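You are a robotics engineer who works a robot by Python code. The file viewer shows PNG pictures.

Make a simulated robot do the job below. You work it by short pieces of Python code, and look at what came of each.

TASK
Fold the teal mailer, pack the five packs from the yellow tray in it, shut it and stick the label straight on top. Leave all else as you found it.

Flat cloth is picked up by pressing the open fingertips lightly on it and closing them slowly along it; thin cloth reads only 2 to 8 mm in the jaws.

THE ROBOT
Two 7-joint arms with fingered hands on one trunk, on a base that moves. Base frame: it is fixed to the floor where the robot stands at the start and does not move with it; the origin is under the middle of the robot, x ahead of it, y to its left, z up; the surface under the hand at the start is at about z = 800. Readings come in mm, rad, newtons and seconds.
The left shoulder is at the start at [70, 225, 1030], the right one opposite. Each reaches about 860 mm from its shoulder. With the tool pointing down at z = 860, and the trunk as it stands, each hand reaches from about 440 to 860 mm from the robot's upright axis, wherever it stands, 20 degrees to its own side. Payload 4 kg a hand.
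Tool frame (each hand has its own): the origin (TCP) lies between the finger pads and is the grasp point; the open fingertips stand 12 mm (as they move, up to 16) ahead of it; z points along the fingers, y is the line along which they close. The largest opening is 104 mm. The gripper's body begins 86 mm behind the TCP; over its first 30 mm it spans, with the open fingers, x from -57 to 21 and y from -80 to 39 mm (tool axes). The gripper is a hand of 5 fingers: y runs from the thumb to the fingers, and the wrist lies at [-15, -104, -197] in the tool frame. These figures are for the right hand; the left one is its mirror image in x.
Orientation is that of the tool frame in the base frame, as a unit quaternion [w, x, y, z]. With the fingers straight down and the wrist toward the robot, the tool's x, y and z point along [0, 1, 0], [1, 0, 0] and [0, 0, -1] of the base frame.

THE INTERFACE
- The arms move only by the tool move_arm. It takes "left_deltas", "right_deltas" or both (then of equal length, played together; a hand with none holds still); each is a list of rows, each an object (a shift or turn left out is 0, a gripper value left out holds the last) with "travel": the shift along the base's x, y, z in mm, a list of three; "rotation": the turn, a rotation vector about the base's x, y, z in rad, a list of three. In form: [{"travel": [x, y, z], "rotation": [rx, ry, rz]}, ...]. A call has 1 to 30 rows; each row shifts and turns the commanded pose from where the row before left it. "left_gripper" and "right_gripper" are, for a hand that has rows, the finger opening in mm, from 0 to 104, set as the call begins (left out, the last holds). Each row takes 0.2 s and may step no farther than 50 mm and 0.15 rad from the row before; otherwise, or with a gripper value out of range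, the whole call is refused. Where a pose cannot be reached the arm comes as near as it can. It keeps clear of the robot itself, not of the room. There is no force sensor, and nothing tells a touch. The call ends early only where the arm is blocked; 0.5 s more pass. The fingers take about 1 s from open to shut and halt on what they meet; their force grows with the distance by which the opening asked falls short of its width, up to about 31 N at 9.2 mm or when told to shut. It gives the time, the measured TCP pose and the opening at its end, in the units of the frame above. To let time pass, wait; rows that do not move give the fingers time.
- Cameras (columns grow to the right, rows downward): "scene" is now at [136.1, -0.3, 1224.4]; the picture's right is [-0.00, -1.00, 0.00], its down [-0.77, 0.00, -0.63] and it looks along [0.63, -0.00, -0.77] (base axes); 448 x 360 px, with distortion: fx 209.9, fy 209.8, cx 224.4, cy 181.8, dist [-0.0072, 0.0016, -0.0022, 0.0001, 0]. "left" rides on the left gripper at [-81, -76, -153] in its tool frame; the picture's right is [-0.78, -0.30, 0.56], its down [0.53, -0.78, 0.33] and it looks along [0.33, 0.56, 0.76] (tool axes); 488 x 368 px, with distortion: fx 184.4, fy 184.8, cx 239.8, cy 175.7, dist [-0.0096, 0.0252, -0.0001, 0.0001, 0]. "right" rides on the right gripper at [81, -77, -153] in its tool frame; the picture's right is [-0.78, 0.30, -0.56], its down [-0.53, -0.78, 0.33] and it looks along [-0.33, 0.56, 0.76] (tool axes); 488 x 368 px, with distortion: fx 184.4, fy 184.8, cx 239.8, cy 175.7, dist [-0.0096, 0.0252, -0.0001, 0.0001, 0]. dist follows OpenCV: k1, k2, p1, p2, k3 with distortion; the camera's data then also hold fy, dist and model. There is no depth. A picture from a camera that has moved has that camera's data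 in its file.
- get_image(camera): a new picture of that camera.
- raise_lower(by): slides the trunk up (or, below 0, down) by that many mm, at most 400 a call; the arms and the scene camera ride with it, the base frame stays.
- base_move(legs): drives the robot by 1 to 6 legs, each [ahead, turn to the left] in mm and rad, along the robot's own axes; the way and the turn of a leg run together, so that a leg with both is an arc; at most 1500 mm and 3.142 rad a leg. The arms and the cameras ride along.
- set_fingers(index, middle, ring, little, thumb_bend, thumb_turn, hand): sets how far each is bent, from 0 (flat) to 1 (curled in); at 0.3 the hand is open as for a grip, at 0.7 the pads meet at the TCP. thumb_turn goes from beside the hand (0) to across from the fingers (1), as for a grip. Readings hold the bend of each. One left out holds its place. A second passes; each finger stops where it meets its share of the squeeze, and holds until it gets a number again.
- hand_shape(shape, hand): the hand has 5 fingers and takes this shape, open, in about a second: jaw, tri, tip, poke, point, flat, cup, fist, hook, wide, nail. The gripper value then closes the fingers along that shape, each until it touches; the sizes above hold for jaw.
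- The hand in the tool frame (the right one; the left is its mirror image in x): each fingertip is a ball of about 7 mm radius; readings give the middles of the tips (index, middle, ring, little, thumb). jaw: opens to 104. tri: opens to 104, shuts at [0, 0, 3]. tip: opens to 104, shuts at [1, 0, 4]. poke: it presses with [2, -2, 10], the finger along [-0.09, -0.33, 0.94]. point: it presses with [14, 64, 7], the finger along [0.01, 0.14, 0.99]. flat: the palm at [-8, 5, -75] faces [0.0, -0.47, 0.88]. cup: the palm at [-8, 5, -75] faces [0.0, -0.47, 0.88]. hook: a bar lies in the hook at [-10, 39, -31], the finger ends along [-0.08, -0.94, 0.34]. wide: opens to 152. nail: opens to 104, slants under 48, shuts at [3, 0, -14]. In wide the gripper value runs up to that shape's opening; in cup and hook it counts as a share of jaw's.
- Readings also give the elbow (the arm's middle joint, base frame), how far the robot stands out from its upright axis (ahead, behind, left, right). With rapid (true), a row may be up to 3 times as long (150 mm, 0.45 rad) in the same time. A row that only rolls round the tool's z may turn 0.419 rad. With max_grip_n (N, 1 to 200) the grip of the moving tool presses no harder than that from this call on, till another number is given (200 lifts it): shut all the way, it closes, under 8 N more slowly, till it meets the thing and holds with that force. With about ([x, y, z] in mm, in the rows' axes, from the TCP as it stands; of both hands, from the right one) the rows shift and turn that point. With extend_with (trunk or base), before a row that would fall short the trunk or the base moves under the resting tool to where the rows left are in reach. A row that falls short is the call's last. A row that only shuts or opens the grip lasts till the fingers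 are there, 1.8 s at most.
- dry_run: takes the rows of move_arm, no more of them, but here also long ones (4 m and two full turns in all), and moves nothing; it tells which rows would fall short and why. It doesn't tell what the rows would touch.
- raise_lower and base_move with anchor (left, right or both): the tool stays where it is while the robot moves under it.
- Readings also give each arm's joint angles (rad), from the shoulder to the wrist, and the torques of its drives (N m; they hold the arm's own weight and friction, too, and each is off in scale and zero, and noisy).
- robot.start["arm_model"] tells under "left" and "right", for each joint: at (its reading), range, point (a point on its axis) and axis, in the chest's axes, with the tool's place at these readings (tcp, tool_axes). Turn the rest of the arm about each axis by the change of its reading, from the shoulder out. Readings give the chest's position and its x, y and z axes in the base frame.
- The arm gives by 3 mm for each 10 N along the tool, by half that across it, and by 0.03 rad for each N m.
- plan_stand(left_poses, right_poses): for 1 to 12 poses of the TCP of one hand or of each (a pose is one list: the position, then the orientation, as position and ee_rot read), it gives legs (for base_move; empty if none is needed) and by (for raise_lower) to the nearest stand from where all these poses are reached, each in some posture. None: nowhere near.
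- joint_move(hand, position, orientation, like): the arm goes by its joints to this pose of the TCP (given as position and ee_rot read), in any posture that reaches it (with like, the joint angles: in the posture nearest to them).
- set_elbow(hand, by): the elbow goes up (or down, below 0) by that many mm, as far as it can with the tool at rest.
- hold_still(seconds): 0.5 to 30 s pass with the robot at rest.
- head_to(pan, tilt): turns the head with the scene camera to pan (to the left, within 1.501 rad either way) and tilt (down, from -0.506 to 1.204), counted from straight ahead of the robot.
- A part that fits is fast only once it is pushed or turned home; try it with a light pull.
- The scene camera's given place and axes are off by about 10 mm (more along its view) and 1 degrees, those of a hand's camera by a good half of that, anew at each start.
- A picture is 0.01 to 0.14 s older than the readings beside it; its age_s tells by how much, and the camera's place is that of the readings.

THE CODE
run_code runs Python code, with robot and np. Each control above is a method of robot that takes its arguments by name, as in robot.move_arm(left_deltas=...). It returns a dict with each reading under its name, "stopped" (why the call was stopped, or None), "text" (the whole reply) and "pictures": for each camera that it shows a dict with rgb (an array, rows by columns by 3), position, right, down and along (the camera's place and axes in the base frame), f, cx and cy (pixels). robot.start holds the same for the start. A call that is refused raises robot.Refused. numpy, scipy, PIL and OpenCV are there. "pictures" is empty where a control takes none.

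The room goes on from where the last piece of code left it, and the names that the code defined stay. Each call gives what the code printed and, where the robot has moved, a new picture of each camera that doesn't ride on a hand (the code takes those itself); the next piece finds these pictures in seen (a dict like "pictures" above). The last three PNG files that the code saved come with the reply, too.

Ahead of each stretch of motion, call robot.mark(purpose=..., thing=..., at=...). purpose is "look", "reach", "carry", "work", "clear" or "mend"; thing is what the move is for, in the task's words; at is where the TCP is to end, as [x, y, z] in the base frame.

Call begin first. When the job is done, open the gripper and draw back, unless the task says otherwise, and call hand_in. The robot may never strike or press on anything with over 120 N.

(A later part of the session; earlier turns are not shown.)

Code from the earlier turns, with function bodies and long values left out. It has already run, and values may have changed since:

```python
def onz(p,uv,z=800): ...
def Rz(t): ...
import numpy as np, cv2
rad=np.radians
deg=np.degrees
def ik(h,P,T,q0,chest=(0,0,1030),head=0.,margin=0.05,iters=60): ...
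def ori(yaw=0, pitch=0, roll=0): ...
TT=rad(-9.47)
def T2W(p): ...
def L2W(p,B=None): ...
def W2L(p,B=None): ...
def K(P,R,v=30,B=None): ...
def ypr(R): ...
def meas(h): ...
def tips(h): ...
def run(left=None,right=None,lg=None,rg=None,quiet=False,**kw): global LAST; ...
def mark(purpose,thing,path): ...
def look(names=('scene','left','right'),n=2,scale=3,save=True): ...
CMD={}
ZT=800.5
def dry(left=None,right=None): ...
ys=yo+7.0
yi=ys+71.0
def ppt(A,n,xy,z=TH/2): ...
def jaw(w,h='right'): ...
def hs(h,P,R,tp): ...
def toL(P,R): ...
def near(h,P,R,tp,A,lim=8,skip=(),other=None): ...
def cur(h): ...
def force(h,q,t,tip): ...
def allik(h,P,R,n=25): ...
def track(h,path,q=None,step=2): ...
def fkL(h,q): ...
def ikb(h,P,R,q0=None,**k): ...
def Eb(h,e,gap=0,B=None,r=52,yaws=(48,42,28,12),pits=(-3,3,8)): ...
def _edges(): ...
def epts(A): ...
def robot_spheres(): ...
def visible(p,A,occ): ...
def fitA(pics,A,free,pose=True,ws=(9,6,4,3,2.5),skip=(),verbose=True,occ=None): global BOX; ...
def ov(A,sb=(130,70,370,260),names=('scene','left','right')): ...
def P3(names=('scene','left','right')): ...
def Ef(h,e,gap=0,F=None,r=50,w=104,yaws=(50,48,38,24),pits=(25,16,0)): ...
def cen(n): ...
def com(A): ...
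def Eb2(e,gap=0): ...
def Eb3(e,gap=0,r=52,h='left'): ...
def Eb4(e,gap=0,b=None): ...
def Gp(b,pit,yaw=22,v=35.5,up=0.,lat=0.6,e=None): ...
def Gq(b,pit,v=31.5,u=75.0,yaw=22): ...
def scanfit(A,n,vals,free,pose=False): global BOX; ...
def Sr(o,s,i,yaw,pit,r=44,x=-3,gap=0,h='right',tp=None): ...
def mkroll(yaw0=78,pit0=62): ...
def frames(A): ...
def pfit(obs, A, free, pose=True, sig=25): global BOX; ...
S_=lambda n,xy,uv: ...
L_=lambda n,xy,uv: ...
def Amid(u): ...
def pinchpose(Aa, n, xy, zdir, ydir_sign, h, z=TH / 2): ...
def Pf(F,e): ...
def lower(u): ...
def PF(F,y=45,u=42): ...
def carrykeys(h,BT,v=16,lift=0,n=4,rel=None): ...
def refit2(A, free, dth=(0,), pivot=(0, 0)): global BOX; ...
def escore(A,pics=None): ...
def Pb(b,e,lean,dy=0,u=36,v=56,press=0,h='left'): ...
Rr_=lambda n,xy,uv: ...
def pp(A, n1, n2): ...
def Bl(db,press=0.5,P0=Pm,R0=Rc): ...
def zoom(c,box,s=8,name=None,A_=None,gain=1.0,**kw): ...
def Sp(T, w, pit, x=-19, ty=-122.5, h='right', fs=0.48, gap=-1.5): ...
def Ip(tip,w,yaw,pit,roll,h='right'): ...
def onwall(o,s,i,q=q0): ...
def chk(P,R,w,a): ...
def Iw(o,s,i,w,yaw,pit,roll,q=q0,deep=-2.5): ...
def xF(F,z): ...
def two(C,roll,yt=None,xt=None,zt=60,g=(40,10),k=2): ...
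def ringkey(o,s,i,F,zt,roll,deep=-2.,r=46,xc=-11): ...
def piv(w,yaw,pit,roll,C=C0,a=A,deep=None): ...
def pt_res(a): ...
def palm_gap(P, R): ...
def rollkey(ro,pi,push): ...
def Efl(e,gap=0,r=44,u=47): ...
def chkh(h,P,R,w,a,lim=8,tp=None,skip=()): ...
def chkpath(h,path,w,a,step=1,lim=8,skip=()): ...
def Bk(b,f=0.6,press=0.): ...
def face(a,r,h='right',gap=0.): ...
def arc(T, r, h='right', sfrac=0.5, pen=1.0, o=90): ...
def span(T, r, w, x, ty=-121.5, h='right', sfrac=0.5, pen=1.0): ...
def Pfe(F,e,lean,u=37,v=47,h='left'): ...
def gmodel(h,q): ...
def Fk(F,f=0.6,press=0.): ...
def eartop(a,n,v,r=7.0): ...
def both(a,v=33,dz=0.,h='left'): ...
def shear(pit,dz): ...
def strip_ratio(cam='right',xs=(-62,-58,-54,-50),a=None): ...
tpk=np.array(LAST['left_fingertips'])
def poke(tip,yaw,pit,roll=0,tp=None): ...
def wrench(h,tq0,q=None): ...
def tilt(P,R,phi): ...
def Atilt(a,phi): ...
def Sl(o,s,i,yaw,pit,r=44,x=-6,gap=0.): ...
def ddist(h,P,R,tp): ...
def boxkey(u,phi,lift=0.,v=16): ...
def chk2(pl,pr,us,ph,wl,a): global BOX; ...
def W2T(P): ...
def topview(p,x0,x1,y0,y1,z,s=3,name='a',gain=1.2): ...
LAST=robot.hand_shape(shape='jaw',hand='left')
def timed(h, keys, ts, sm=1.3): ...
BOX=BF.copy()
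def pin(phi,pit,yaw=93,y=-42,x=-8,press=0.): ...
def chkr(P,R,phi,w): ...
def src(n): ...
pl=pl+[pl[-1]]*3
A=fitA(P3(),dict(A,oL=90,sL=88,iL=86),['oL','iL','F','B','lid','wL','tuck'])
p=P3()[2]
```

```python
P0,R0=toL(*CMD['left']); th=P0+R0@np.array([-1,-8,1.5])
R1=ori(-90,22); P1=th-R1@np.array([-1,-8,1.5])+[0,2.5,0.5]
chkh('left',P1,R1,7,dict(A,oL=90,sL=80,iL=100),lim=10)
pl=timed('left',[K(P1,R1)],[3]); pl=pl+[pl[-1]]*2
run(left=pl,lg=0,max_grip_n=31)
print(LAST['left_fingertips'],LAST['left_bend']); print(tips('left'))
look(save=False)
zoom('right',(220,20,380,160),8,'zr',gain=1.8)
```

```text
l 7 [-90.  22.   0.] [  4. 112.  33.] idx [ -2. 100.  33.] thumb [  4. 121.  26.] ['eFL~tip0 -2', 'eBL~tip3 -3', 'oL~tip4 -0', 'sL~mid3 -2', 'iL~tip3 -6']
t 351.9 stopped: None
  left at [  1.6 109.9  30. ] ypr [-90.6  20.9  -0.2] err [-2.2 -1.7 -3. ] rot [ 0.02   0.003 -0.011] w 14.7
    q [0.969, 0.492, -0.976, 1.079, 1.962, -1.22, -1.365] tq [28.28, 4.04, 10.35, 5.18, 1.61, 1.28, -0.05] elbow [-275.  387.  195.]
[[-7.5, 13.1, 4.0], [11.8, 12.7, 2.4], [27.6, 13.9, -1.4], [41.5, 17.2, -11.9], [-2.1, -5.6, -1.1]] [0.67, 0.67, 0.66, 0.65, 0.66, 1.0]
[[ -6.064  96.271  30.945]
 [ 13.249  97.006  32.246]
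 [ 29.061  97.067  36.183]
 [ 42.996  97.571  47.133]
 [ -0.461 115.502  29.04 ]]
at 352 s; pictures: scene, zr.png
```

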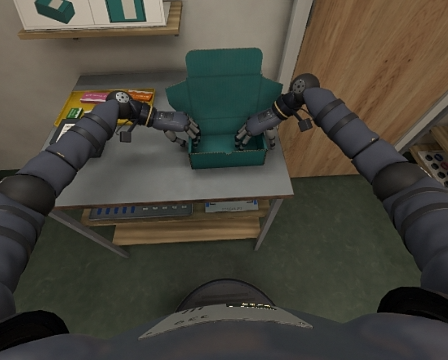

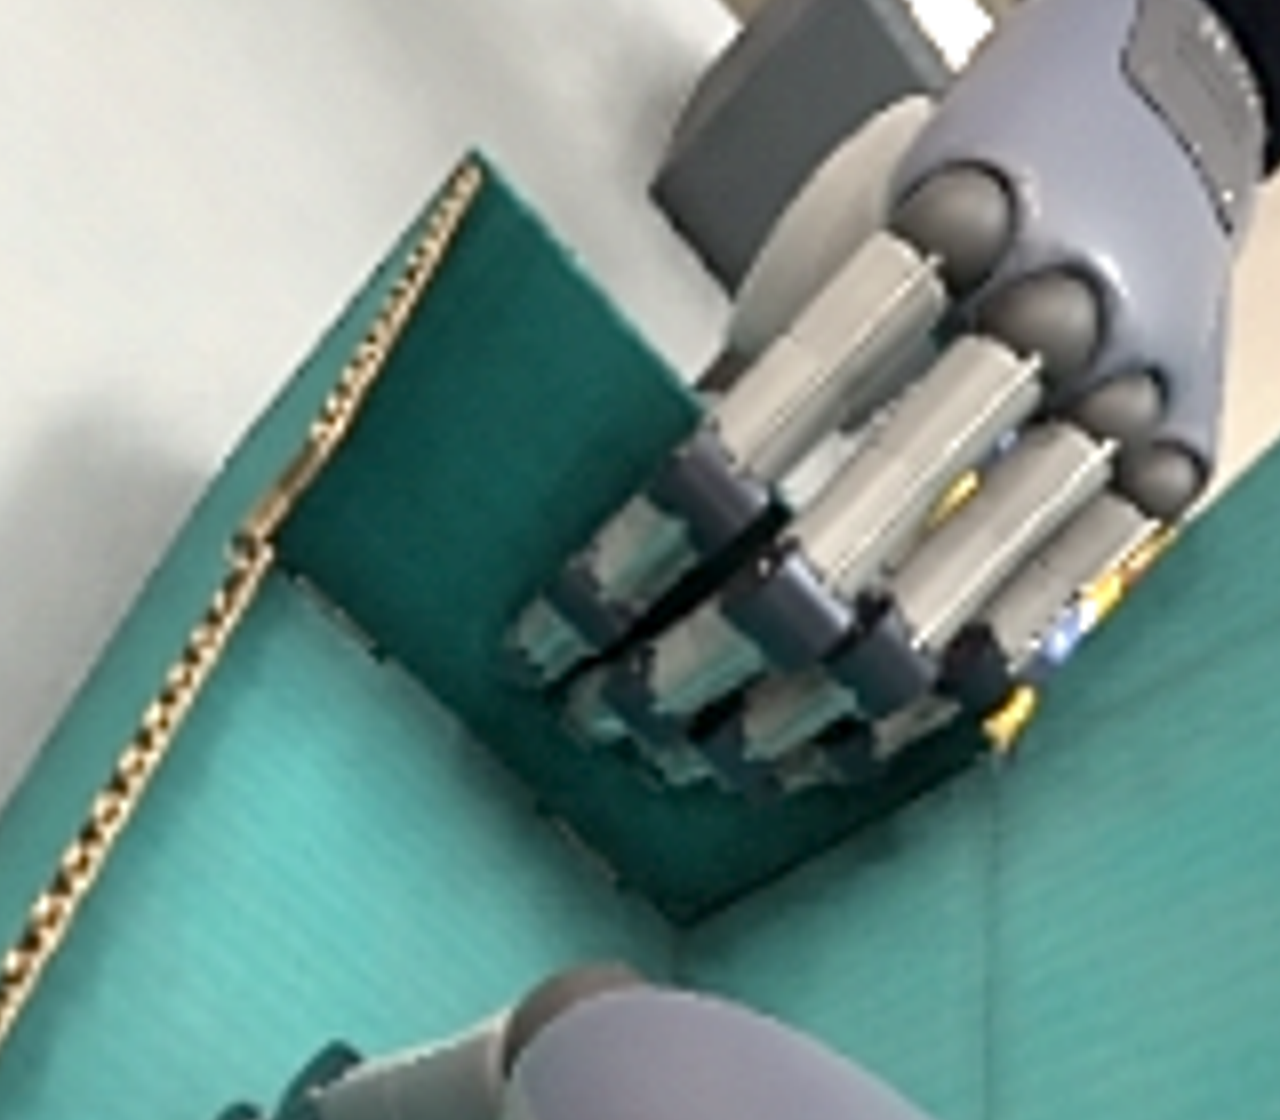

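```python
A=dict(A,oL=90,sL=62,iL=118)
A=fitA(P3(),A,['F','B','lid','wL','tuck','rx','dz']); print(escore(A))
tpkr=np.array(tpk)*[-1,1,1]; print(tpkr)
Rl2=ori(-90,11); Pl2=np.array([3,110,30.])
CM0=dict(CMD); Af=dict(A,rx=0,dz=0)
def other_l(): return hs('left',Pl2,Rl2,jaw(7,'left'))
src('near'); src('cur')
for yaw,pit in [(0,22),(15,22),(30,22),(45,22),(30,10)]:
    P,R=poke((-55,106.5,83),yaw,pit,tp=tpkr)
    print(yaw,pit,P.round(),near('right',P,R,tpkr,Af,14,other=other_l()), end=' ')
    dry(right=[K(P,R)[:2]])
```

```text
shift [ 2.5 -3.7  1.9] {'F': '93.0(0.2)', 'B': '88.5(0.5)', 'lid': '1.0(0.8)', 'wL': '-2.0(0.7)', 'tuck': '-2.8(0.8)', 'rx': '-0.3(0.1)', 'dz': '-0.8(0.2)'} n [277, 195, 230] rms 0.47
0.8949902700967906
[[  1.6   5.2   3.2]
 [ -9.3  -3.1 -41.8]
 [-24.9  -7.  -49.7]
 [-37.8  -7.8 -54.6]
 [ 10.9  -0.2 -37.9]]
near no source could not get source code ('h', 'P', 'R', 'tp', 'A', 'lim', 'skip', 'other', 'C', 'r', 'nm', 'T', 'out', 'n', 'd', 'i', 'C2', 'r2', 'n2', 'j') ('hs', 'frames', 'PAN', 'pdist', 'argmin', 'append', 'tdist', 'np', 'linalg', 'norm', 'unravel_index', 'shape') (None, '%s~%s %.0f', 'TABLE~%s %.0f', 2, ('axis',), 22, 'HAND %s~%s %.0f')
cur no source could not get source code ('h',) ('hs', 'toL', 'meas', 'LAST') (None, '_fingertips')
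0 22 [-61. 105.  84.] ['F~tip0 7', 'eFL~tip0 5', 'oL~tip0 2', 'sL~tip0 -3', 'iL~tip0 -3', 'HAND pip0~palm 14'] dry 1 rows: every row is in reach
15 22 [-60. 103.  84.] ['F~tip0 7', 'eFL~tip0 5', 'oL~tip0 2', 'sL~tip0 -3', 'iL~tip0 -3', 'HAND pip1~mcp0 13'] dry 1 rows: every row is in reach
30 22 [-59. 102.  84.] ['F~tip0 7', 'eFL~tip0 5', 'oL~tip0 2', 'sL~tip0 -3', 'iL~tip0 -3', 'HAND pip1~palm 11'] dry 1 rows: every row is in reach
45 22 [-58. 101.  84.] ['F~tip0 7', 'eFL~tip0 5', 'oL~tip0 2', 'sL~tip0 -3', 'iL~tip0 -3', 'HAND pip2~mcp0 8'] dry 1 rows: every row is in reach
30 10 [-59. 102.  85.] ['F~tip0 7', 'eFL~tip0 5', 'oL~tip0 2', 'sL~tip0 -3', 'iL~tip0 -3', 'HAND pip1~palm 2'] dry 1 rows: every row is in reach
at 352 s; pictures: scene
```

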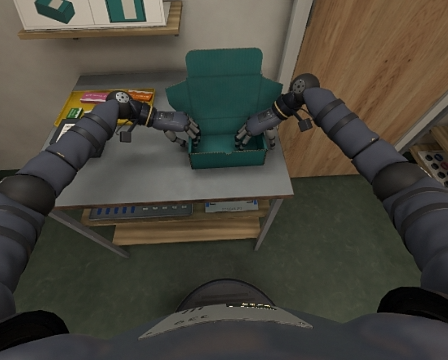

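```python
A=dict(A,rx=0,dz=0)
print(tips('left').round(1)); P0,R0=toL(*CMD['left']); print(P0,ypr(R0),toL(*meas('left'))[0])
Pl2=np.array([P0[0]-1,111.5,29.5]); Rl2=ori(-91,11)
pl=timed('left',[K(Pl2,Rl2)],[3])
Pr,Rr=toL(*CMD['right']); print(Pr,ypr(Rr))
Ph,Rh=poke((-62,100,112),20,22,tp=tpkr)
kr=[K(Pr,Rr),K(Pr+[-3,6,50],ori(88,2)),K((-25,-70,115),ori(72,8)),K((-62,10,125),ori(42,17)),K(Ph+[-8,-25,5],Rh)]
pr=timed('right',kr,[2.5,5.5,8.5,12.5,16],sm=2)
for i,(P,R) in enumerate(pr):
    if i%2==0 or i==len(pr)-1:
        P,R=toL(P,R); print(i,P.round(),near('right',P,R,jaw(92),A,14,other=other_l()))
P,R=toL(*pr[-1]); print(near('right',P,R,tpkr,A,25,other=other_l()))
dry(left=pl,right=pr)
```

```text
[[ -5.2 100.2  30.9]
 [ 14.1 100.3  32.2]
 [ 29.9  99.8  36.2]
 [ 43.9  99.8  47.1]
 [  1.  119.2  29. ]]
[  5.176 115.139  33.021] [-91.9  22.    0. ] [  2.873 113.494  30.   ]
[-13.203 -96.178   8.913] [91.2 -1.   0. ]
0 [-13. -96.   9.] ['base~tip1 -6', 'eFR~thenar 8', 'oR~thenar 2', 'sR~thenar 2', 'iR~cmc 6', 'TABLE~tip1 -3']
2 [-13. -96.  10.] ['base~tip1 -4', 'eFR~thenar 9', 'oR~thenar 2', 'sR~thenar 2', 'iR~cmc 8', 'TABLE~tip1 -2']
4 [-15. -93.  34.] ['oR~thenar 12', 'sR~thenar 12']
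6 [-18. -86.  68.] []
8 [-24. -72. 104.] []
10 [-39. -40. 119.] []
12 [-57.  -0. 123.] []
14 [-68.  36. 122.] ['HAND tip0~mcp0 29']
16 [-74.  67. 119.] ['HAND tip0~palm 18']
17 [-75.  71. 118.] ['HAND tip0~palm 16']
['HAND dip0~mcp0 42']
dry 18 rows: every row is in reach
at 352 s; pictures: scene
```

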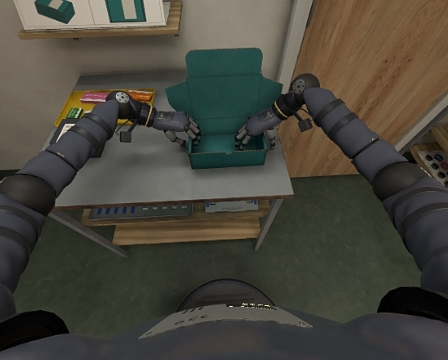

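```python
Pl2=np.array([3.5,113,29.0]); pl=timed('left',[K(Pl2,Rl2)],[3])
mark('reach','teal mailer: top of the left side wall',pr)
run(left=pl,right=pr)
LAST=robot.hand_shape(shape='poke',hand='right')
tpkr=np.array(LAST['right_fingertips']); print(tpkr, LAST['left_fingertips'])
look(save=False)
A=fitA(P3(),A,['F','B','lid','wL','tuck','rx','dz']); print(escore(A)); print(tips('left').round(1),tips('right').round(1))
ov(A,sb=(120,30,320,190))
```

```text
t 356.0 stopped: None
  left at [  1.7 111.7  30.5] ypr [-91.3  11.    0.4] err [-1.8 -1.3  1.5] rot [-0.001 -0.007 -0.005] w 13.6
    q [1.033, 0.499, -1.065, 1.171, 1.813, -1.183, -1.185] tq [20.81, 2.75, 6.4, 3.86, 0.22, 0.2, -0.04] elbow [-252.  401.  213.]
  right at [-73.6  70.1 119.4] ypr [19.9 21.9  0.1] err [ 1.5 -1.4  1.4] rot [ 0.     0.002 -0.001] w 92.2
    q [0.616, 0.216, -0.913, 2.082, 0.016, -1.438, 0.705] tq [13.39, -3.15, 2.33, 4.66, -0.36, 0.6, 0.02] elbow [-322. -247.   94.]
[[  1.4   7.3   5.6]
 [ -8.7  -3.3 -42.1]
 [-25.5  -6.5 -51.2]
 [-39.1  -8.2 -55.9]
 [  9.9   1.6 -39. ]] [[-6.8, 12.1, 3.2], [11.7, 11.8, 1.8], [27.0, 11.4, -0.5], [41.5, 12.4, -11.5], [-0.6, -6.3, -0.8]]
shift [ 2.7 -0.6  1.8] {'F': '93.3(0.2)', 'B': '87.0(0.5)', 'lid': '1.4(0.8)', 'wL': '2.4(2.0)', 'tuck': '1.9(1.0)', 'rx': '-0.2(0.1)', 'dz': '-0.7(0.1)'} n [180, 184, 252] rms 0.46
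0.9363057424257506
[[ -4.9 100.2  29.6]
 [ 13.6  99.8  31.1]
 [ 28.9  99.8  33.4]
 [ 43.3 100.1  44.4]
 [  2.3 118.7  30.1]] [[-66.2  77.1 117. ]
 [-89.3  58.8 157.3]
 [-90.1  40.9 164.6]
 [-89.   26.9 168.3]
 [-89.7  78.3 156.3]]
at 358 s; pictures: scene, scene.png, left.png, right.png
```

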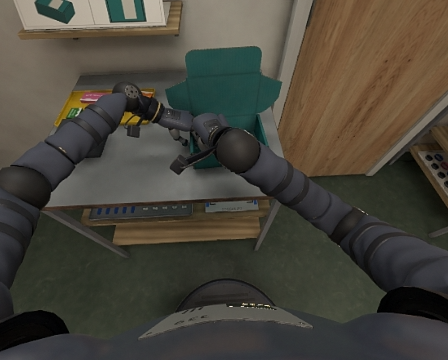

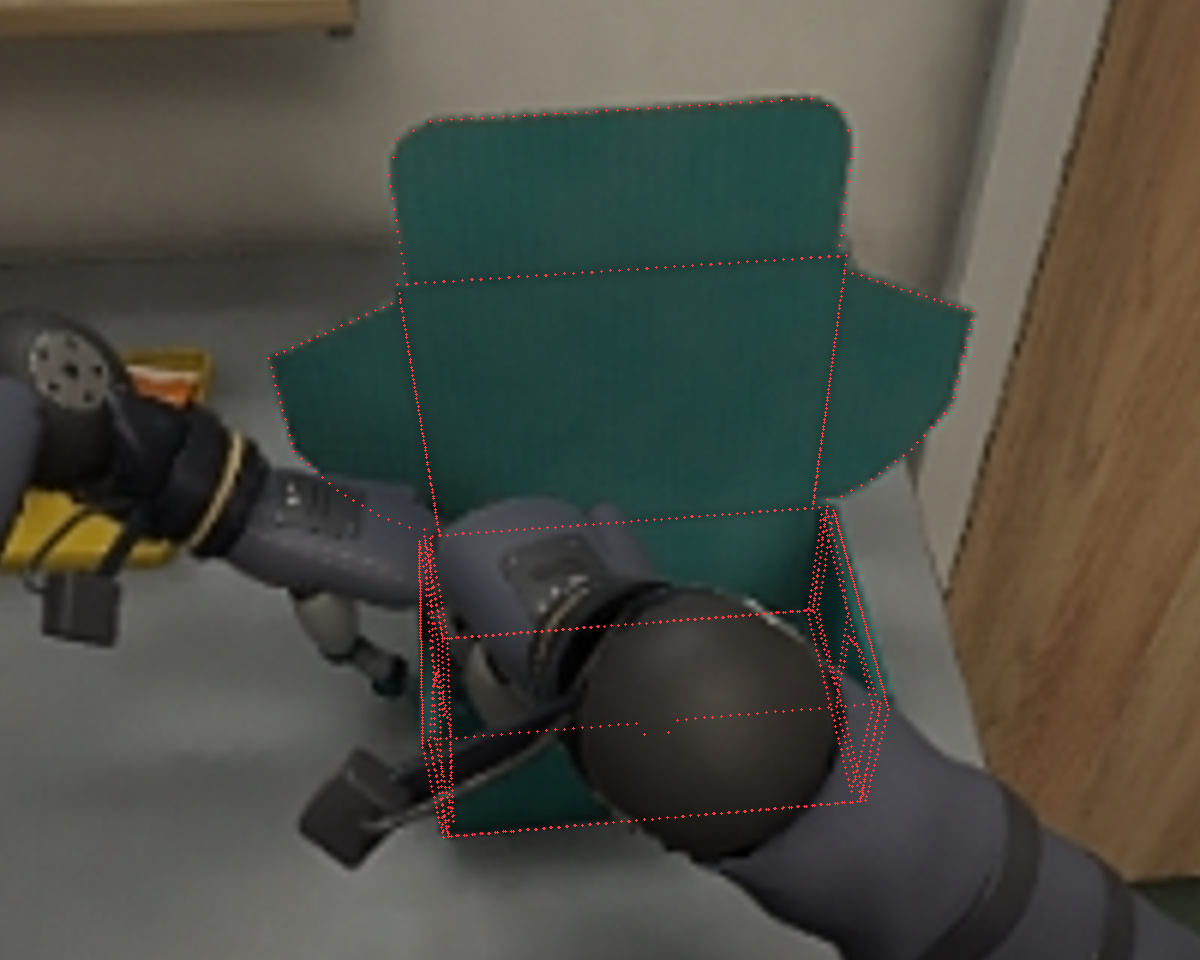

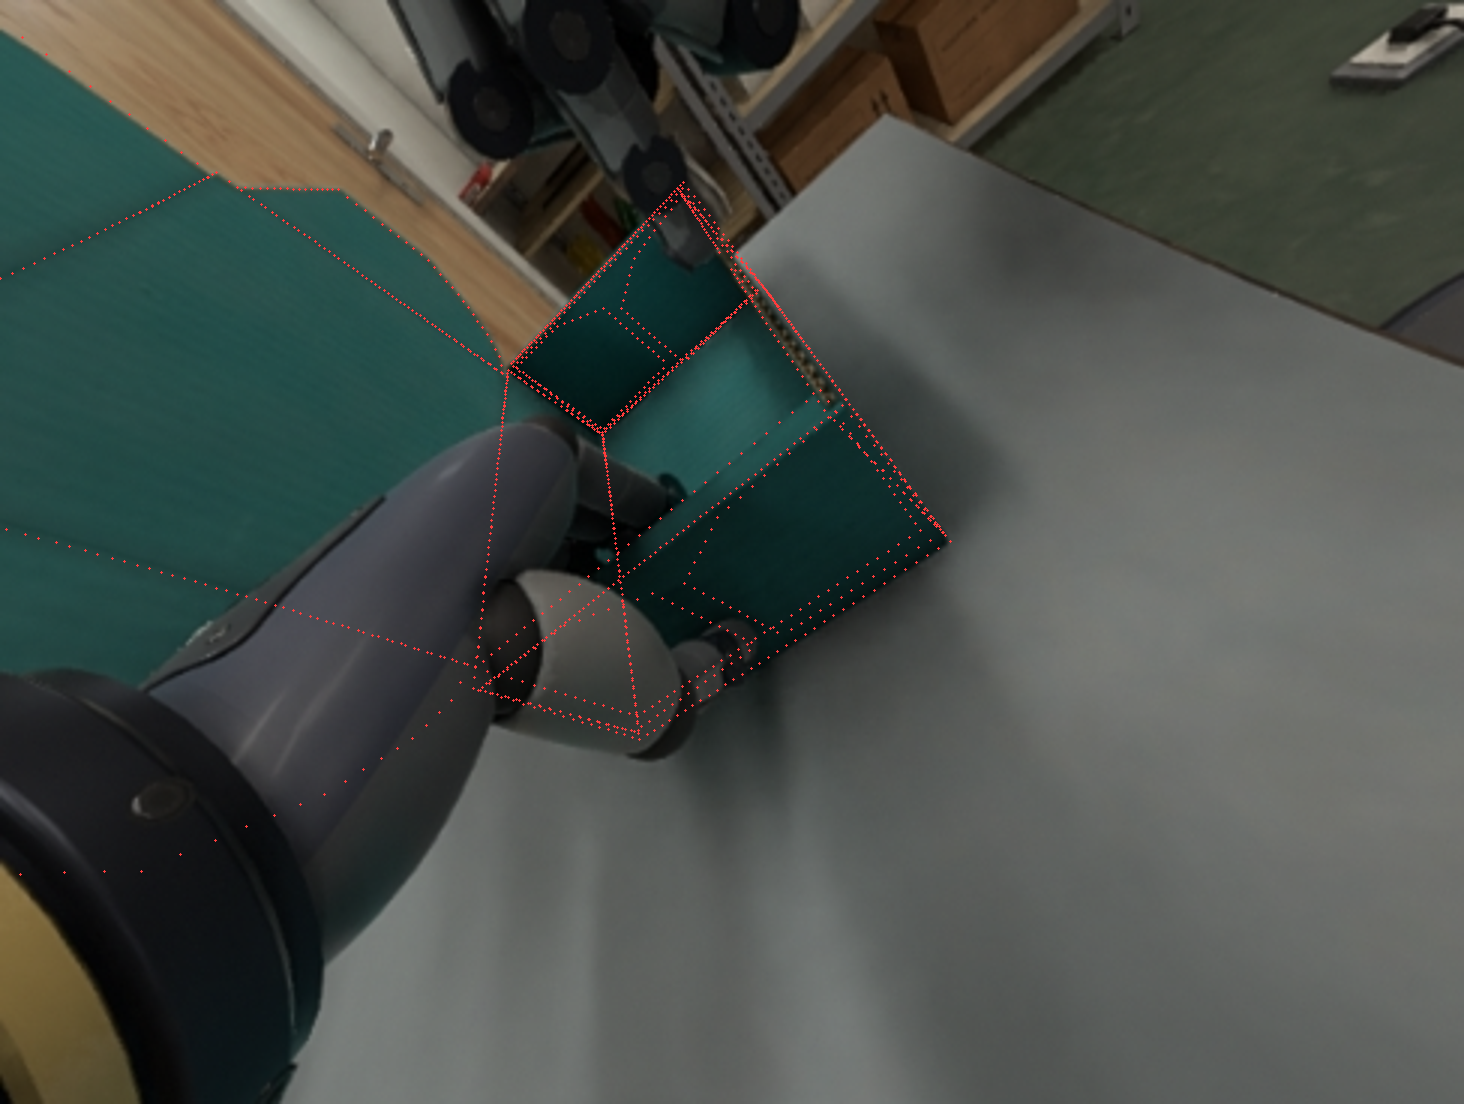

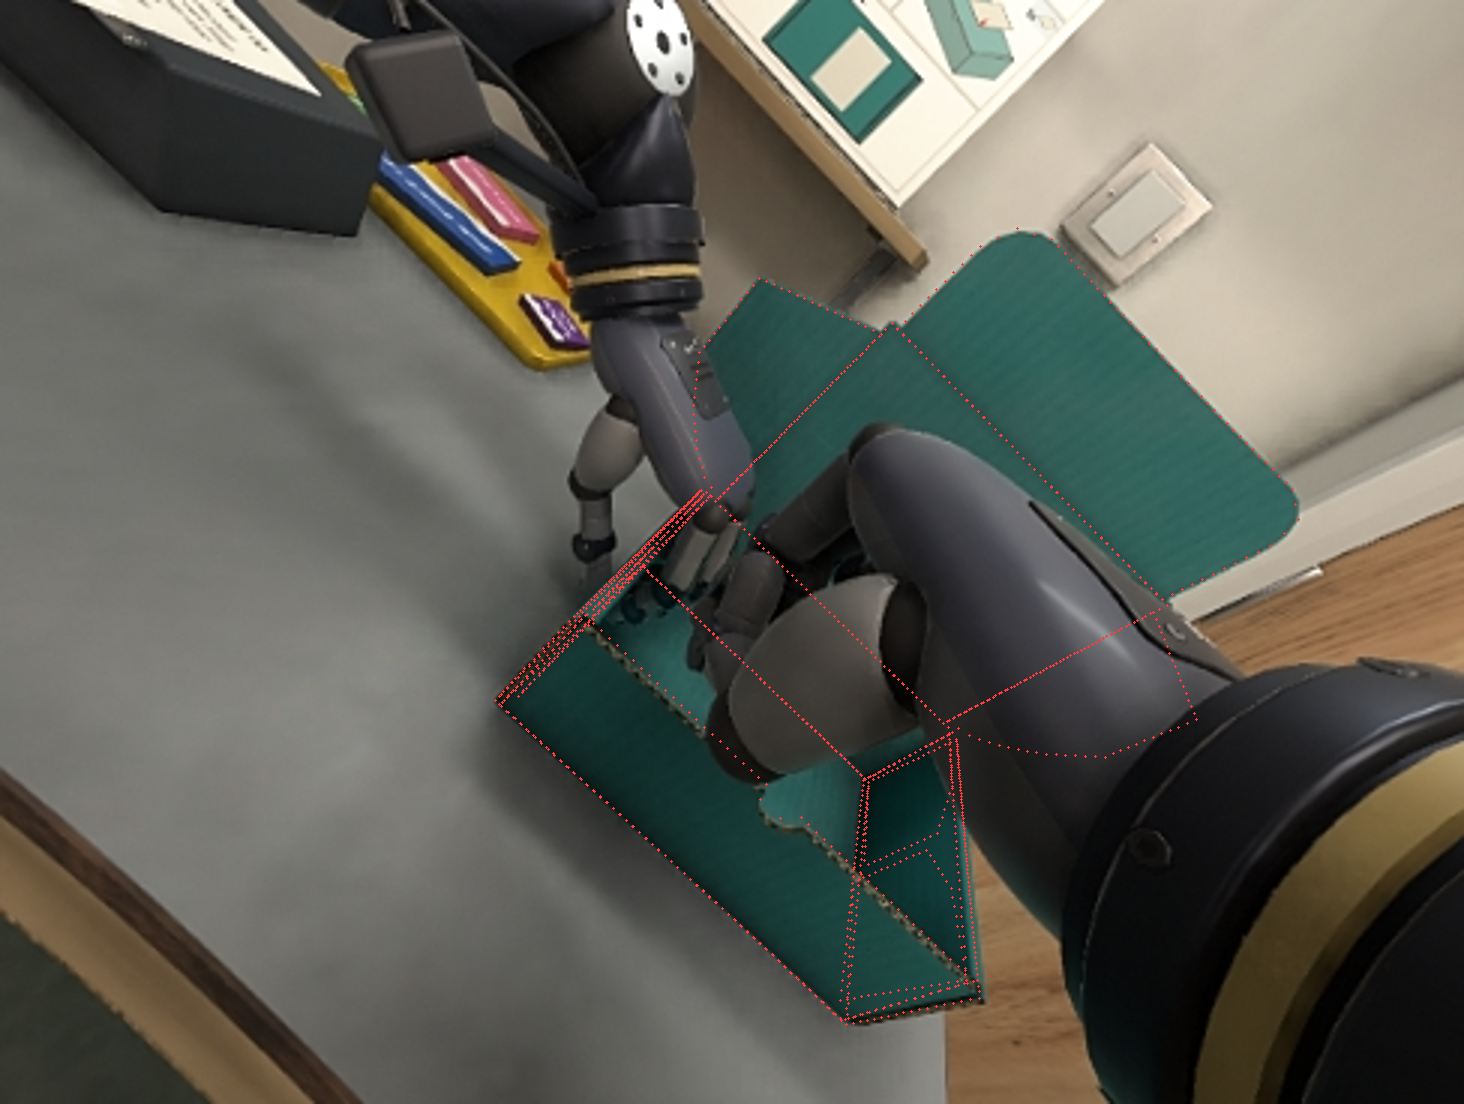

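```python
A=dict(A,rx=0,dz=0)
ks=[poke((-56,107.7,96),20,22,tp=tpkr),poke((-55,107.7,85),20,22,tp=tpkr),poke((-55,107.7,64),20,22,tp=tpkr)]
for P,R in ks[:2]: print(P.round(),near('right',P,R,tpkr,A,14,other=cur('left')))
pr=timed('right',[K(P,R) for P,R in ks],[3,5,10]); pr+=[pr[-1]]
dry(right=pr)
tq0={h:np.array(LAST[h+'_joint torques']) for h in('left','right')}
mark('work','teal mailer: press the left wall top down till its tabs click',pr)
run(right=pr)
print(wrench('right',tq0['right']),wrench('left',tq0['left'])); print(tips('right')[0],tips('left').round(1)); print([l for l in LAST['text'].split('\n') if 'click' in l or 'sound' in l or 'hear' in l])
look(save=False)
zoom('left',(200,90,340,230),8,'zl',gain=1.8); zoom('right',(150,140,270,260),9,'zr',gain=1.8)
```

```text
[-64. 103.  98.] ['oL~tip0 14', 'sL~tip0 10', 'iL~tip0 10', 'HAND dip0~mcp0 19']
[-63. 103.  87.] ['F~tip0 8', 'eFL~tip0 7', 'oL~tip0 3', 'sL~tip0 -1', 'iL~tip0 -1', 'HAND pip1~mcp0 15']
dry 13 rows: every row is in reach
t 360.4 stopped: None
  right at [-63.8 104.   84.6] ypr [19.9 23.4  0.2] err [-0.9  0.7 18.1] rot [ 0.012 -0.022 -0.002] w 0.1
    q [0.578, 0.175, -0.963, 1.953, -0.058, -1.283, 0.723] tq [1.9, 2.94, -1.38, -5.29, 1.38, -2.55, -0.4] elbow [-343. -223.   87.]
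[-6.3 -0.4 24.9] [ 5.2  1.  -2.1]
[-63.525 105.842  81.917] [[ -4.4 100.1  29.4]
 [ 12.3  99.8  30.5]
 [ 29.4  99.6  33.7]
 [ 43.9 100.2  44.2]
 [  2.7 118.6  29.9]]
[]
at 360 s; pictures: scene, zl.png, zr.png
```

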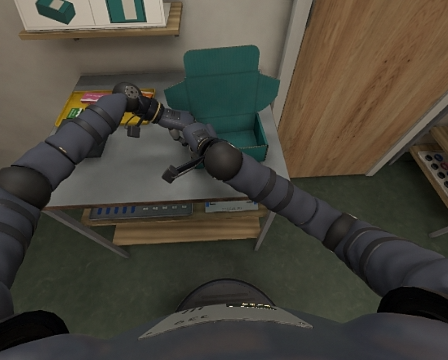

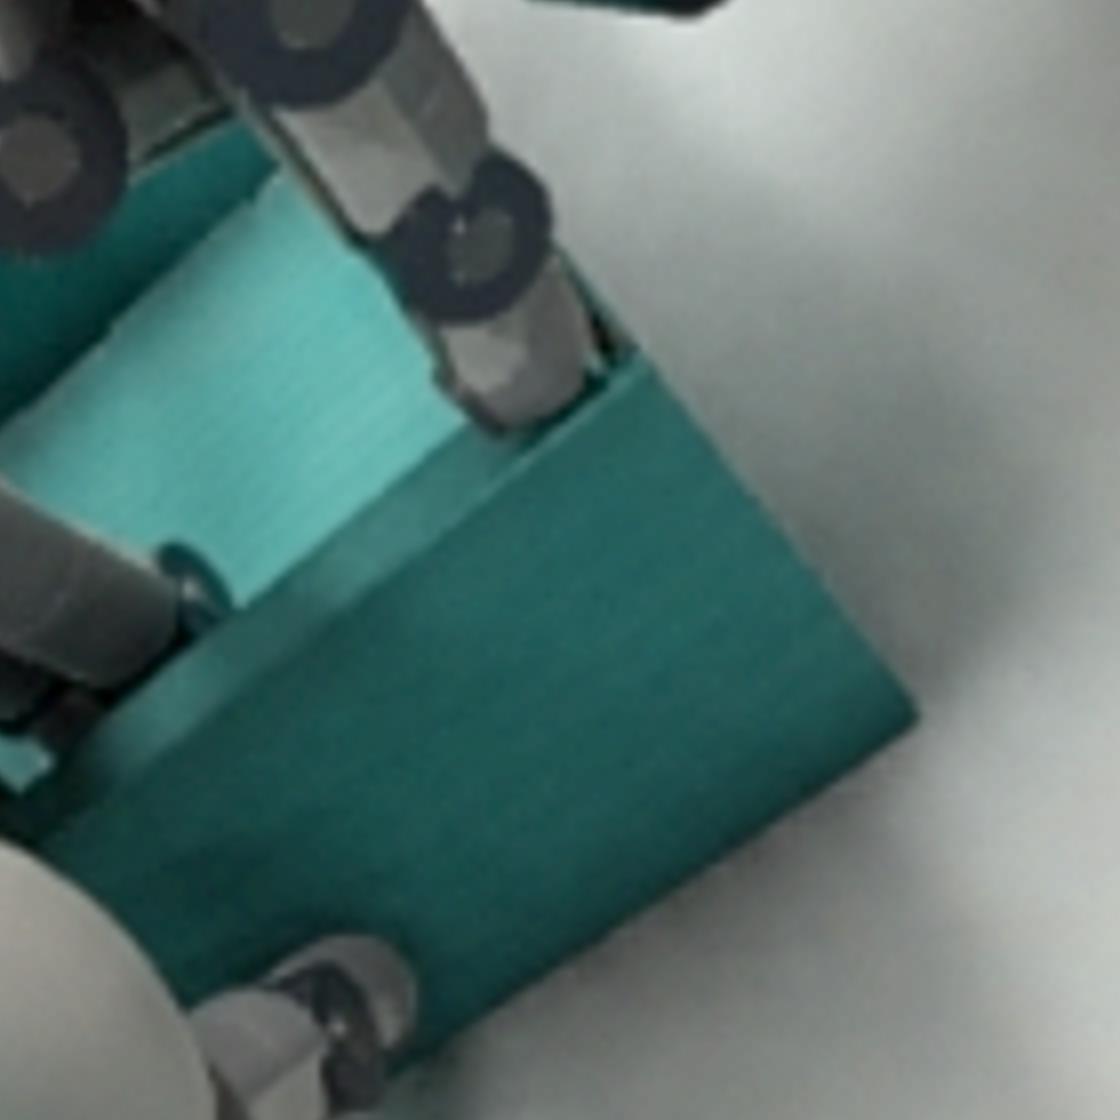

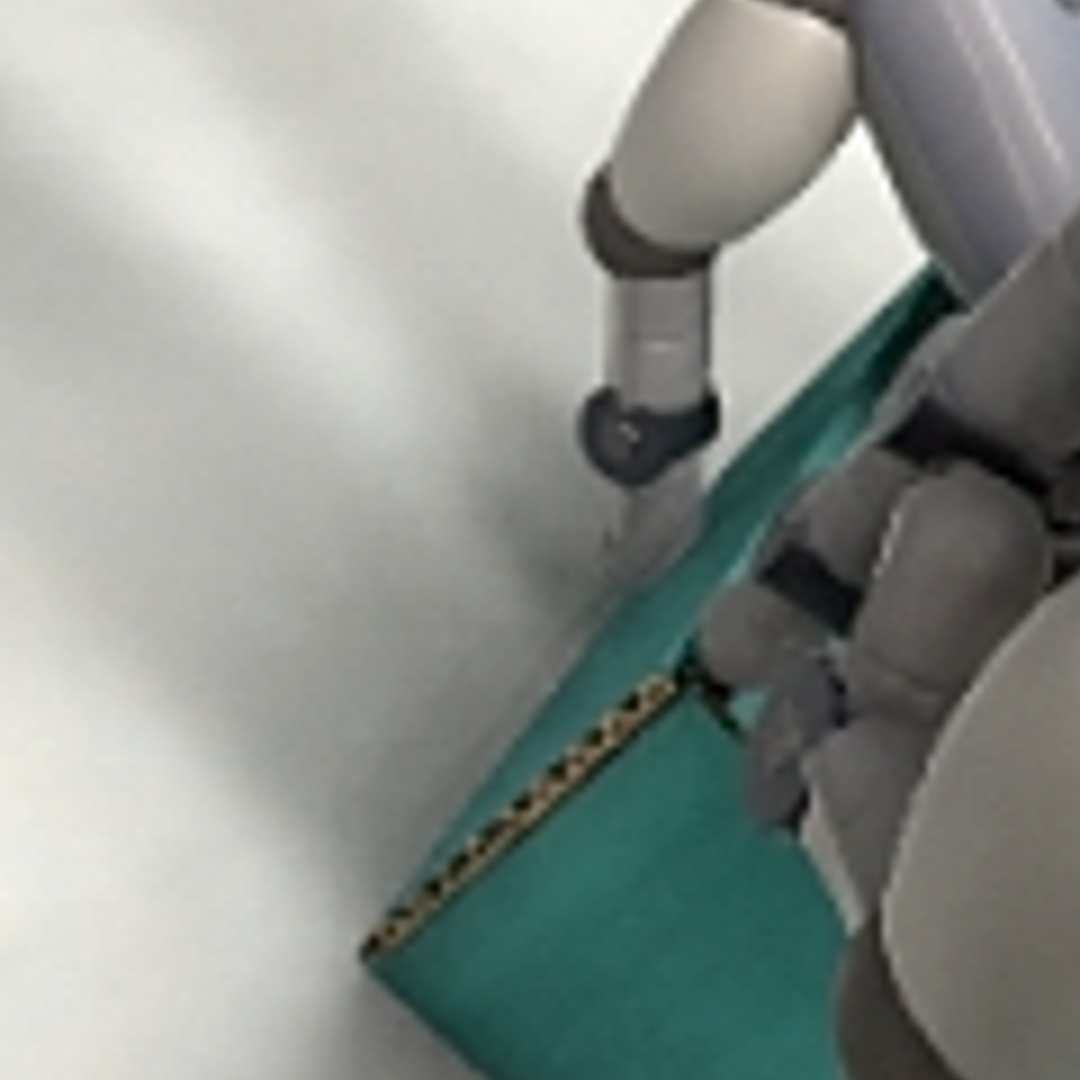

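```python
run(left=[CMD['left']]*2,lg=0,max_grip_n=9,quiet=True)
print(tips('right')[0], [l for l in LAST['text'].split('\n') if not l.startswith(('left','right','chest','head','trunk','robot','stands'))])
pr=timed('right',[K(*poke((-55,107.7,86),20,22,tp=tpkr)),K(*poke((-62,98,110),20,22,tp=tpkr))],[2,4])
mark('clear','teal mailer: left side wall',pr)
run(right=pr)
pl=timed('left',[K(*toL(*CMD['left']))],[1]); 
run(left=[CMD['left']]*3,lg=36,max_grip_n=200)
print(tips('left').round(1))
look(save=False)
A=fitA(P3(),dict(A,sL=90,iL=90),['F','B','lid','wL','tuck','oL']); print(escore(A))
zoom('left',(160,50,340,230),6,'zl',gain=1.8); zoom('right',(150,140,270,260),9,'zr',gain=1.8)
```

```text
[-64.432 105.304  82.309] ['time: 361.3']
t 363.3 stopped: None
  right at [-69.4  92.4 113. ] ypr [20.  21.9 -0.1] err [ 0.5 -1.3  0.5] rot [-0.003  0.001 -0.001] w 0.1
    q [0.632, 0.182, -0.935, 2.023, 0.016, -1.4, 0.698] tq [13.63, -2.56, 2.45, 5.04, -0.25, 0.73, -0.07] elbow [-328. -224.   98.]
t 365.1 stopped: None
  left at [  2.7 111.8  26.6] ypr [-92.7  11.    0.1] err [-1.6 -1.7 -2.4] rot [-0.001 -0.002  0.   ] w 35.1
    q [1.03, 0.497, -1.065, 1.168, 1.812, -1.18, -1.189] tq [23.7, 2.14, 7.73, 3.89, 0.52, 0.34, -0.07] elbow [-243.  410.  213.]
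[[ -4.1  86.7  27.1]
 [ 13.   86.2  27.4]
 [ 29.5  85.4  30.8]
 [ 44.5  85.2  43.7]
 [  3.5 137.4  18. ]]
shift [2.6 0.7 1.5] {'F': '92.6(0.2)', 'B': '88.0(0.5)', 'lid': '1.7(0.8)', 'wL': '-1.7(1.8)', 'tuck': '-2.9(1.0)', 'oL': '89.1(0.4)'} n [178, 174, 264] rms 0.44
0.9456130726446643
at 365 s; pictures: scene, zl.png, zr.png
```

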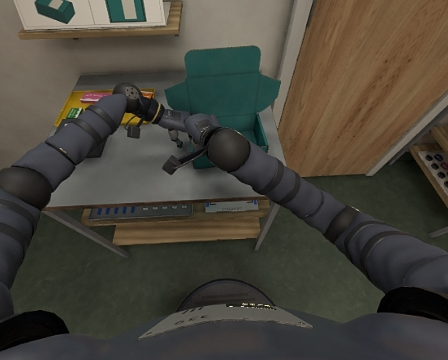

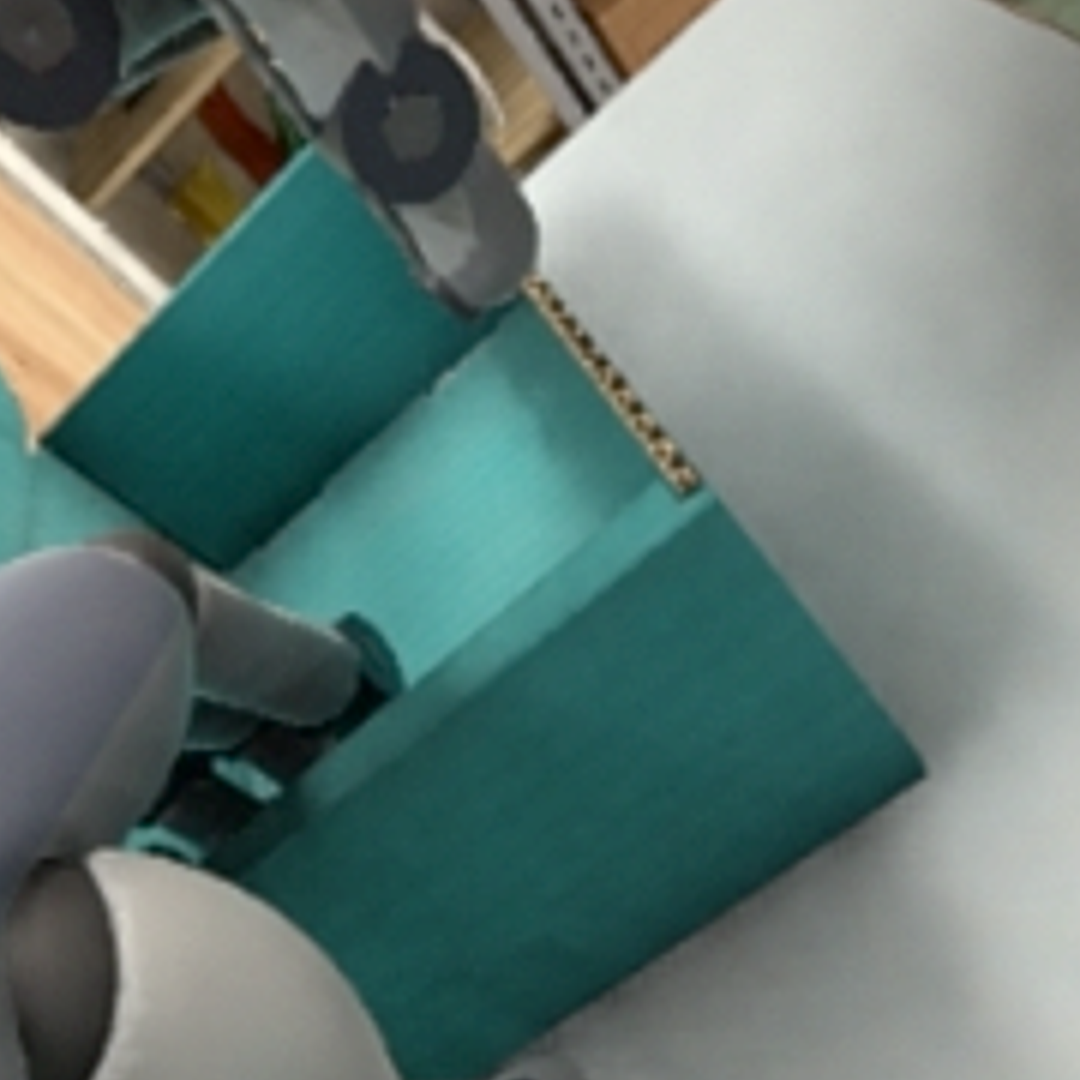

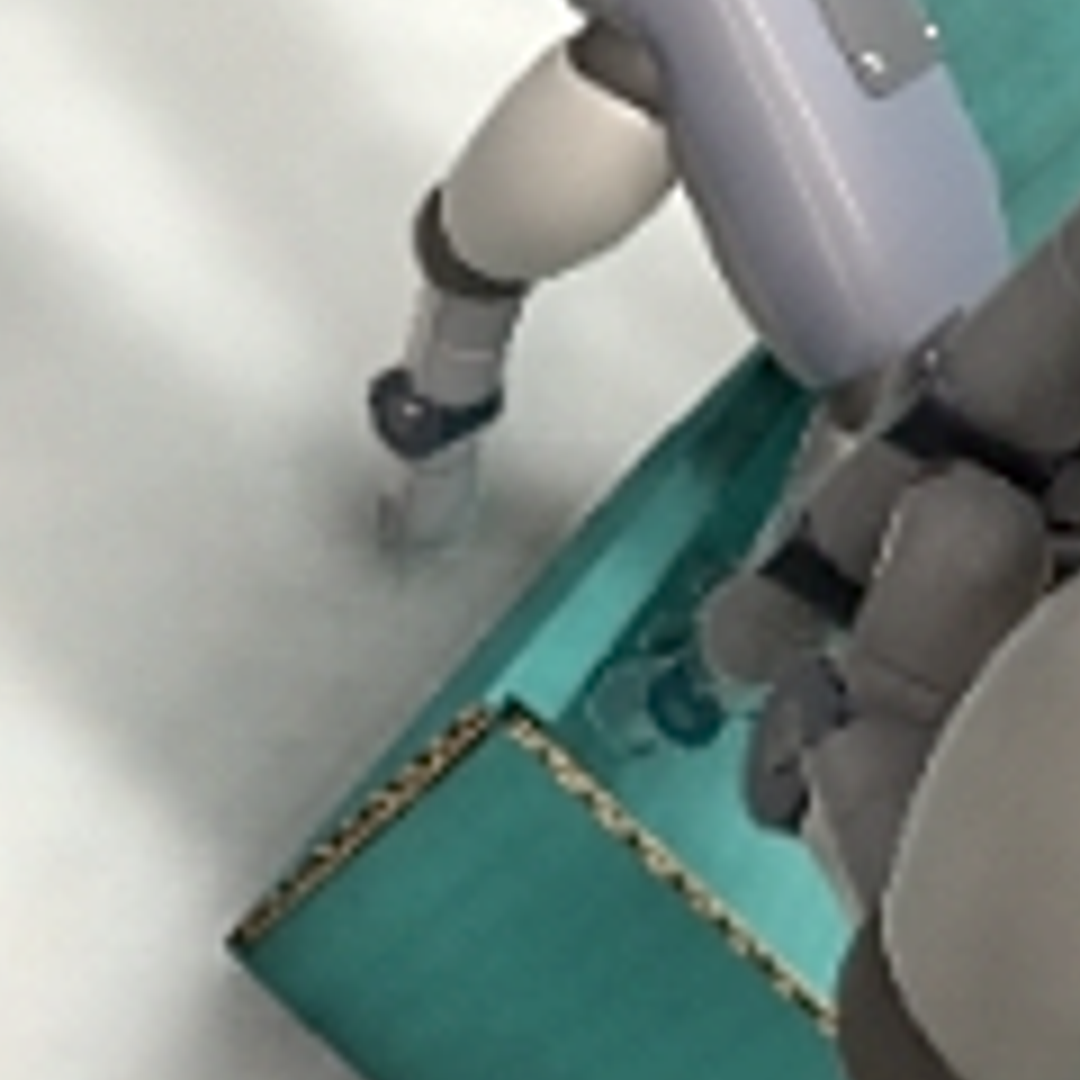

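```python
am=robot.start['arm_model']['left']; print(am if len(str(am))<2500 else str(am)[:2500])
print(BOX,W2T(BOX[:3]),deg(BOX[3])-deg(TT) if abs(TT)<1 else TT)
```

```text
('Rz', 'T', 'np', 'asarray', 'float', 'array', 'AM', 'mean', 'clip', 'range', 'fk', 'r_', 'Rot', 'from_matrix', 'as_rotvec', 'cross', 'ones', 'linalg', 'inv', 'eye', 'any', 'abs', 'max', 'min', 'norm')
('AM', 'np', 'eye', 'zeros', 'range', 'array', 'linalg', 'norm', 'append', 'rv', 'T')
('BOX', 'Rz', 'np', 'array', 'float')
('Rz', 'rad', 'Rx', 'Ry', 'RD')
('spheres', 'T')
('SHUT', 'JAW')
{'at': [1.13865, 0.49044, -0.6339, 1.96768, 0.74648, -2.0101, 0.82362], 'range': [[-1.15192, 2.96706], [-0.40143, 2.56563], [-2.56563, 2.56563], [0.03491, 2.51327], [-2.86234, 2.86234], [-2.00713, 2.00713], [-3.00197, 3.00197]], 'point': [[69.8, 155.0, 0.1], [69.8, 225.0, 0.1], [149.1, 271.7, -36.5], [346.0, 370.0, -109.5], [388.7, 308.8, -41.2], [438.2, 168.9, 108.5], [471.3, 168.9, 64.5]], 'axis': [[0.0, -1.0, 0.0], [0.4187, 0.0, 0.9081], [-0.8011, -0.471, 0.3694], [0.0966, -0.7108, -0.6968], [-0.2352, 0.6639, -0.7098], [-0.5858, -0.6796, -0.4415], [-0.6019, 0.0, 0.7986]], 'slides': [False, False, False, False, False, False, False], 'tcp': [542.7, 153.9, -88.8], 'tool_axes': [[0.0, 1.0, -0.0001], [1.0, 0.0, 0.0001], [0.0001, -0.0001, -1.0]]}
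[ 531.2   -123.397  800.5     -0.094] [184.2   185.436   0.5  ] 4.060251363605898
at 365 s; pictures: none, as the robot has not moved
```

```python
def TP(x,y,z,yaw=0,pit=0,roll=0): return T2W((x,y,z+0.5)),Rz(TT)@ori(yaw,pit,roll)
def BP(x,y,z,R): return L2W((x,y,z)),Rz(BOX[3])@R
ql=np.array(LAST['left_joint angles']); qr=np.array(LAST['right_joint angles'])
r=ik('left',*TP(462,672,12,-9,4),ql,chest=(-50,4.5,1155),head=-0.161); print(r)
def arcend(d,turn,x=-49.2,y=5.7,h=-0.161):
    if abs(turn)<1e-6: return x+d*np.cos(h),y+d*np.sin(h),h
    Rr=d/turn; return x+Rr*(np.sin(h+turn)-np.sin(h)),y-Rr*(np.cos(h+turn)-np.cos(h)),h+turn
HSL=np.array([[0,1,0],[0,0,-1],[-1,0,0.]]); HSR=np.array([[0,1,0],[0,0,1],[1,0,0.]])  # columns: tool x,y,z
print(np.linalg.det(HSL),np.linalg.det(HSR))
tests={'pink':('left',TP(462,672,12,-9,4)),'green':('left',TP(370,738,12,0,4)),'blue':('left',TP(368,630,10,12,2)),'orange':('left',TP(466,512,12,-9,4)),
 'box':('left',BP(0,25,15,ori(0,0))),'boxR':('left',BP(0,-70,15,ori(0,0))),'boxhi':('left',BP(0,-70,130,ori(0,0))),
 'wingL':('left',BP(130,150,160,HSL)),'wingL2':('left',BP(60,55,160,HSL)),'wingR':('right',BP(130,-150,160,HSR)),'wingR2':('right',BP(60,-55,160,HSR)),'label':('left',TP(145,660,75,0,45))}
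for d,turn,cz in [(95,0,1155),(95,0,1055),(95,-10,1055),(95,-15,1155),(95,-15,1055),(95,-20,1155),(95,-20,1080)]:
    x,y,h=arcend(d,rad(turn)); out=[]
    for n,(hh,(P,R)) in tests.items():
        r=ik(hh,P,R,ql if hh=='left' else qr,chest=(x,y,cz),head=h,iters=150); out.append('%s e%.0f q4 %.2f'%(n,r[1],r[0][3]))
    print(d,turn,cz,W2T((x,y,800)).round(),' | '.join(out))
```

```text
(array([ 1.232,  0.344, -1.089,  0.085,  1.691, -0.719, -0.759]), 144.3300512338935, 0.05444417717005129, array([ 368.023,  260.469, 1058.728]))
1.0 1.0
95 0 1155 [-315.  218.    0.] pink e37 q4 0.38 | green e0 q4 0.79 | blue e0 q4 1.18 | orange e0 q4 0.57 | box e0 q4 1.85 | boxR e0 q4 1.57 | boxhi e0 q4 1.67 | wingL e0 q4 1.54 | wingL2 e0 q4 1.83 | wingR e0 q4 1.24 | wingR2 e0 q4 1.68 | label e0 q4 2.07
95 0 1055 [-315.  218.    0.] pink e15 q4 0.38 | green e0 q4 0.94 | blue e0 q4 1.29 | orange e0 q4 0.77 | box e0 q4 1.94 | boxR e0 q4 1.66 | boxhi e0 q4 1.65 | wingL e0 q4 1.70 | wingL2 e0 q4 1.99 | wingR e0 q4 1.41 | wingR2 e0 q4 1.84 | label e0 q4 2.25
95 -10 1055 [-315.  209.    0.] pink e0 q4 0.54 | green e0 q4 1.07 | blue e0 q4 1.43 | orange e0 q4 1.03 | box e0 q4 2.11 | boxR e0 q4 1.85 | boxhi e0 q4 1.83 | wingL e0 q4 1.82 | wingL2 e0 q4 2.12 | wingR e0 q4 1.22 | wingR2 e0 q4 1.68 | label e0 q4 2.25
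95 -15 1155 [-316.  205.    0.] pink e0 q4 0.40 | green e0 q4 0.98 | blue e0 q4 1.38 | orange e0 q4 1.00 | box e0 q4 2.09 | boxR e0 q4 1.85 | boxhi e0 q4 1.94 | wingL e0 q4 1.72 | wingL2 e0 q4 2.01 | wingR e0 q4 0.90 | wingR2 e0 q4 1.43 | label e0 q4 2.06
95 -15 1055 [-316.  205.    0.] pink e0 q4 0.66 | green e0 q4 1.11 | blue e0 q4 1.48 | orange e0 q4 1.12 | box e0 q4 2.19 | boxR e0 q4 1.94 | boxhi e0 q4 1.92 | wingL e0 q4 1.87 | wingL2 e0 q4 2.18 | wingR e0 q4 1.11 | wingR2 e0 q4 1.59 | label e0 q4 2.23
95 -20 1155 [-316.  201.    0.] pink e0 q4 0.51 | green e0 q4 1.00 | blue e0 q4 1.42 | orange e0 q4 1.08 | box e0 q4 2.16 | boxR e0 q4 1.93 | boxhi e0 q4 2.03 | wingL e0 q4 1.75 | wingL2 e0 q4 2.05 | wingR e0 q4 0.73 | wingR2 e0 q4 1.33 | label e0 q4 2.03
95 -20 1080 [-316.  201.    0.] pink e0 q4 0.69 | green e0 q4 1.10 | blue e0 q4 1.50 | orange e0 q4 1.18 | box e0 q4 2.25 | boxR e0 q4 2.01 | boxhi e0 q4 2.02 | wingL e0 q4 1.88 | wingL2 e0 q4 2.19 | wingR e0 q4 0.93 | wingR2 e0 q4 1.46 | label e0 q4 2.17
at 365 s; pictures: none, as the robot has not moved
```

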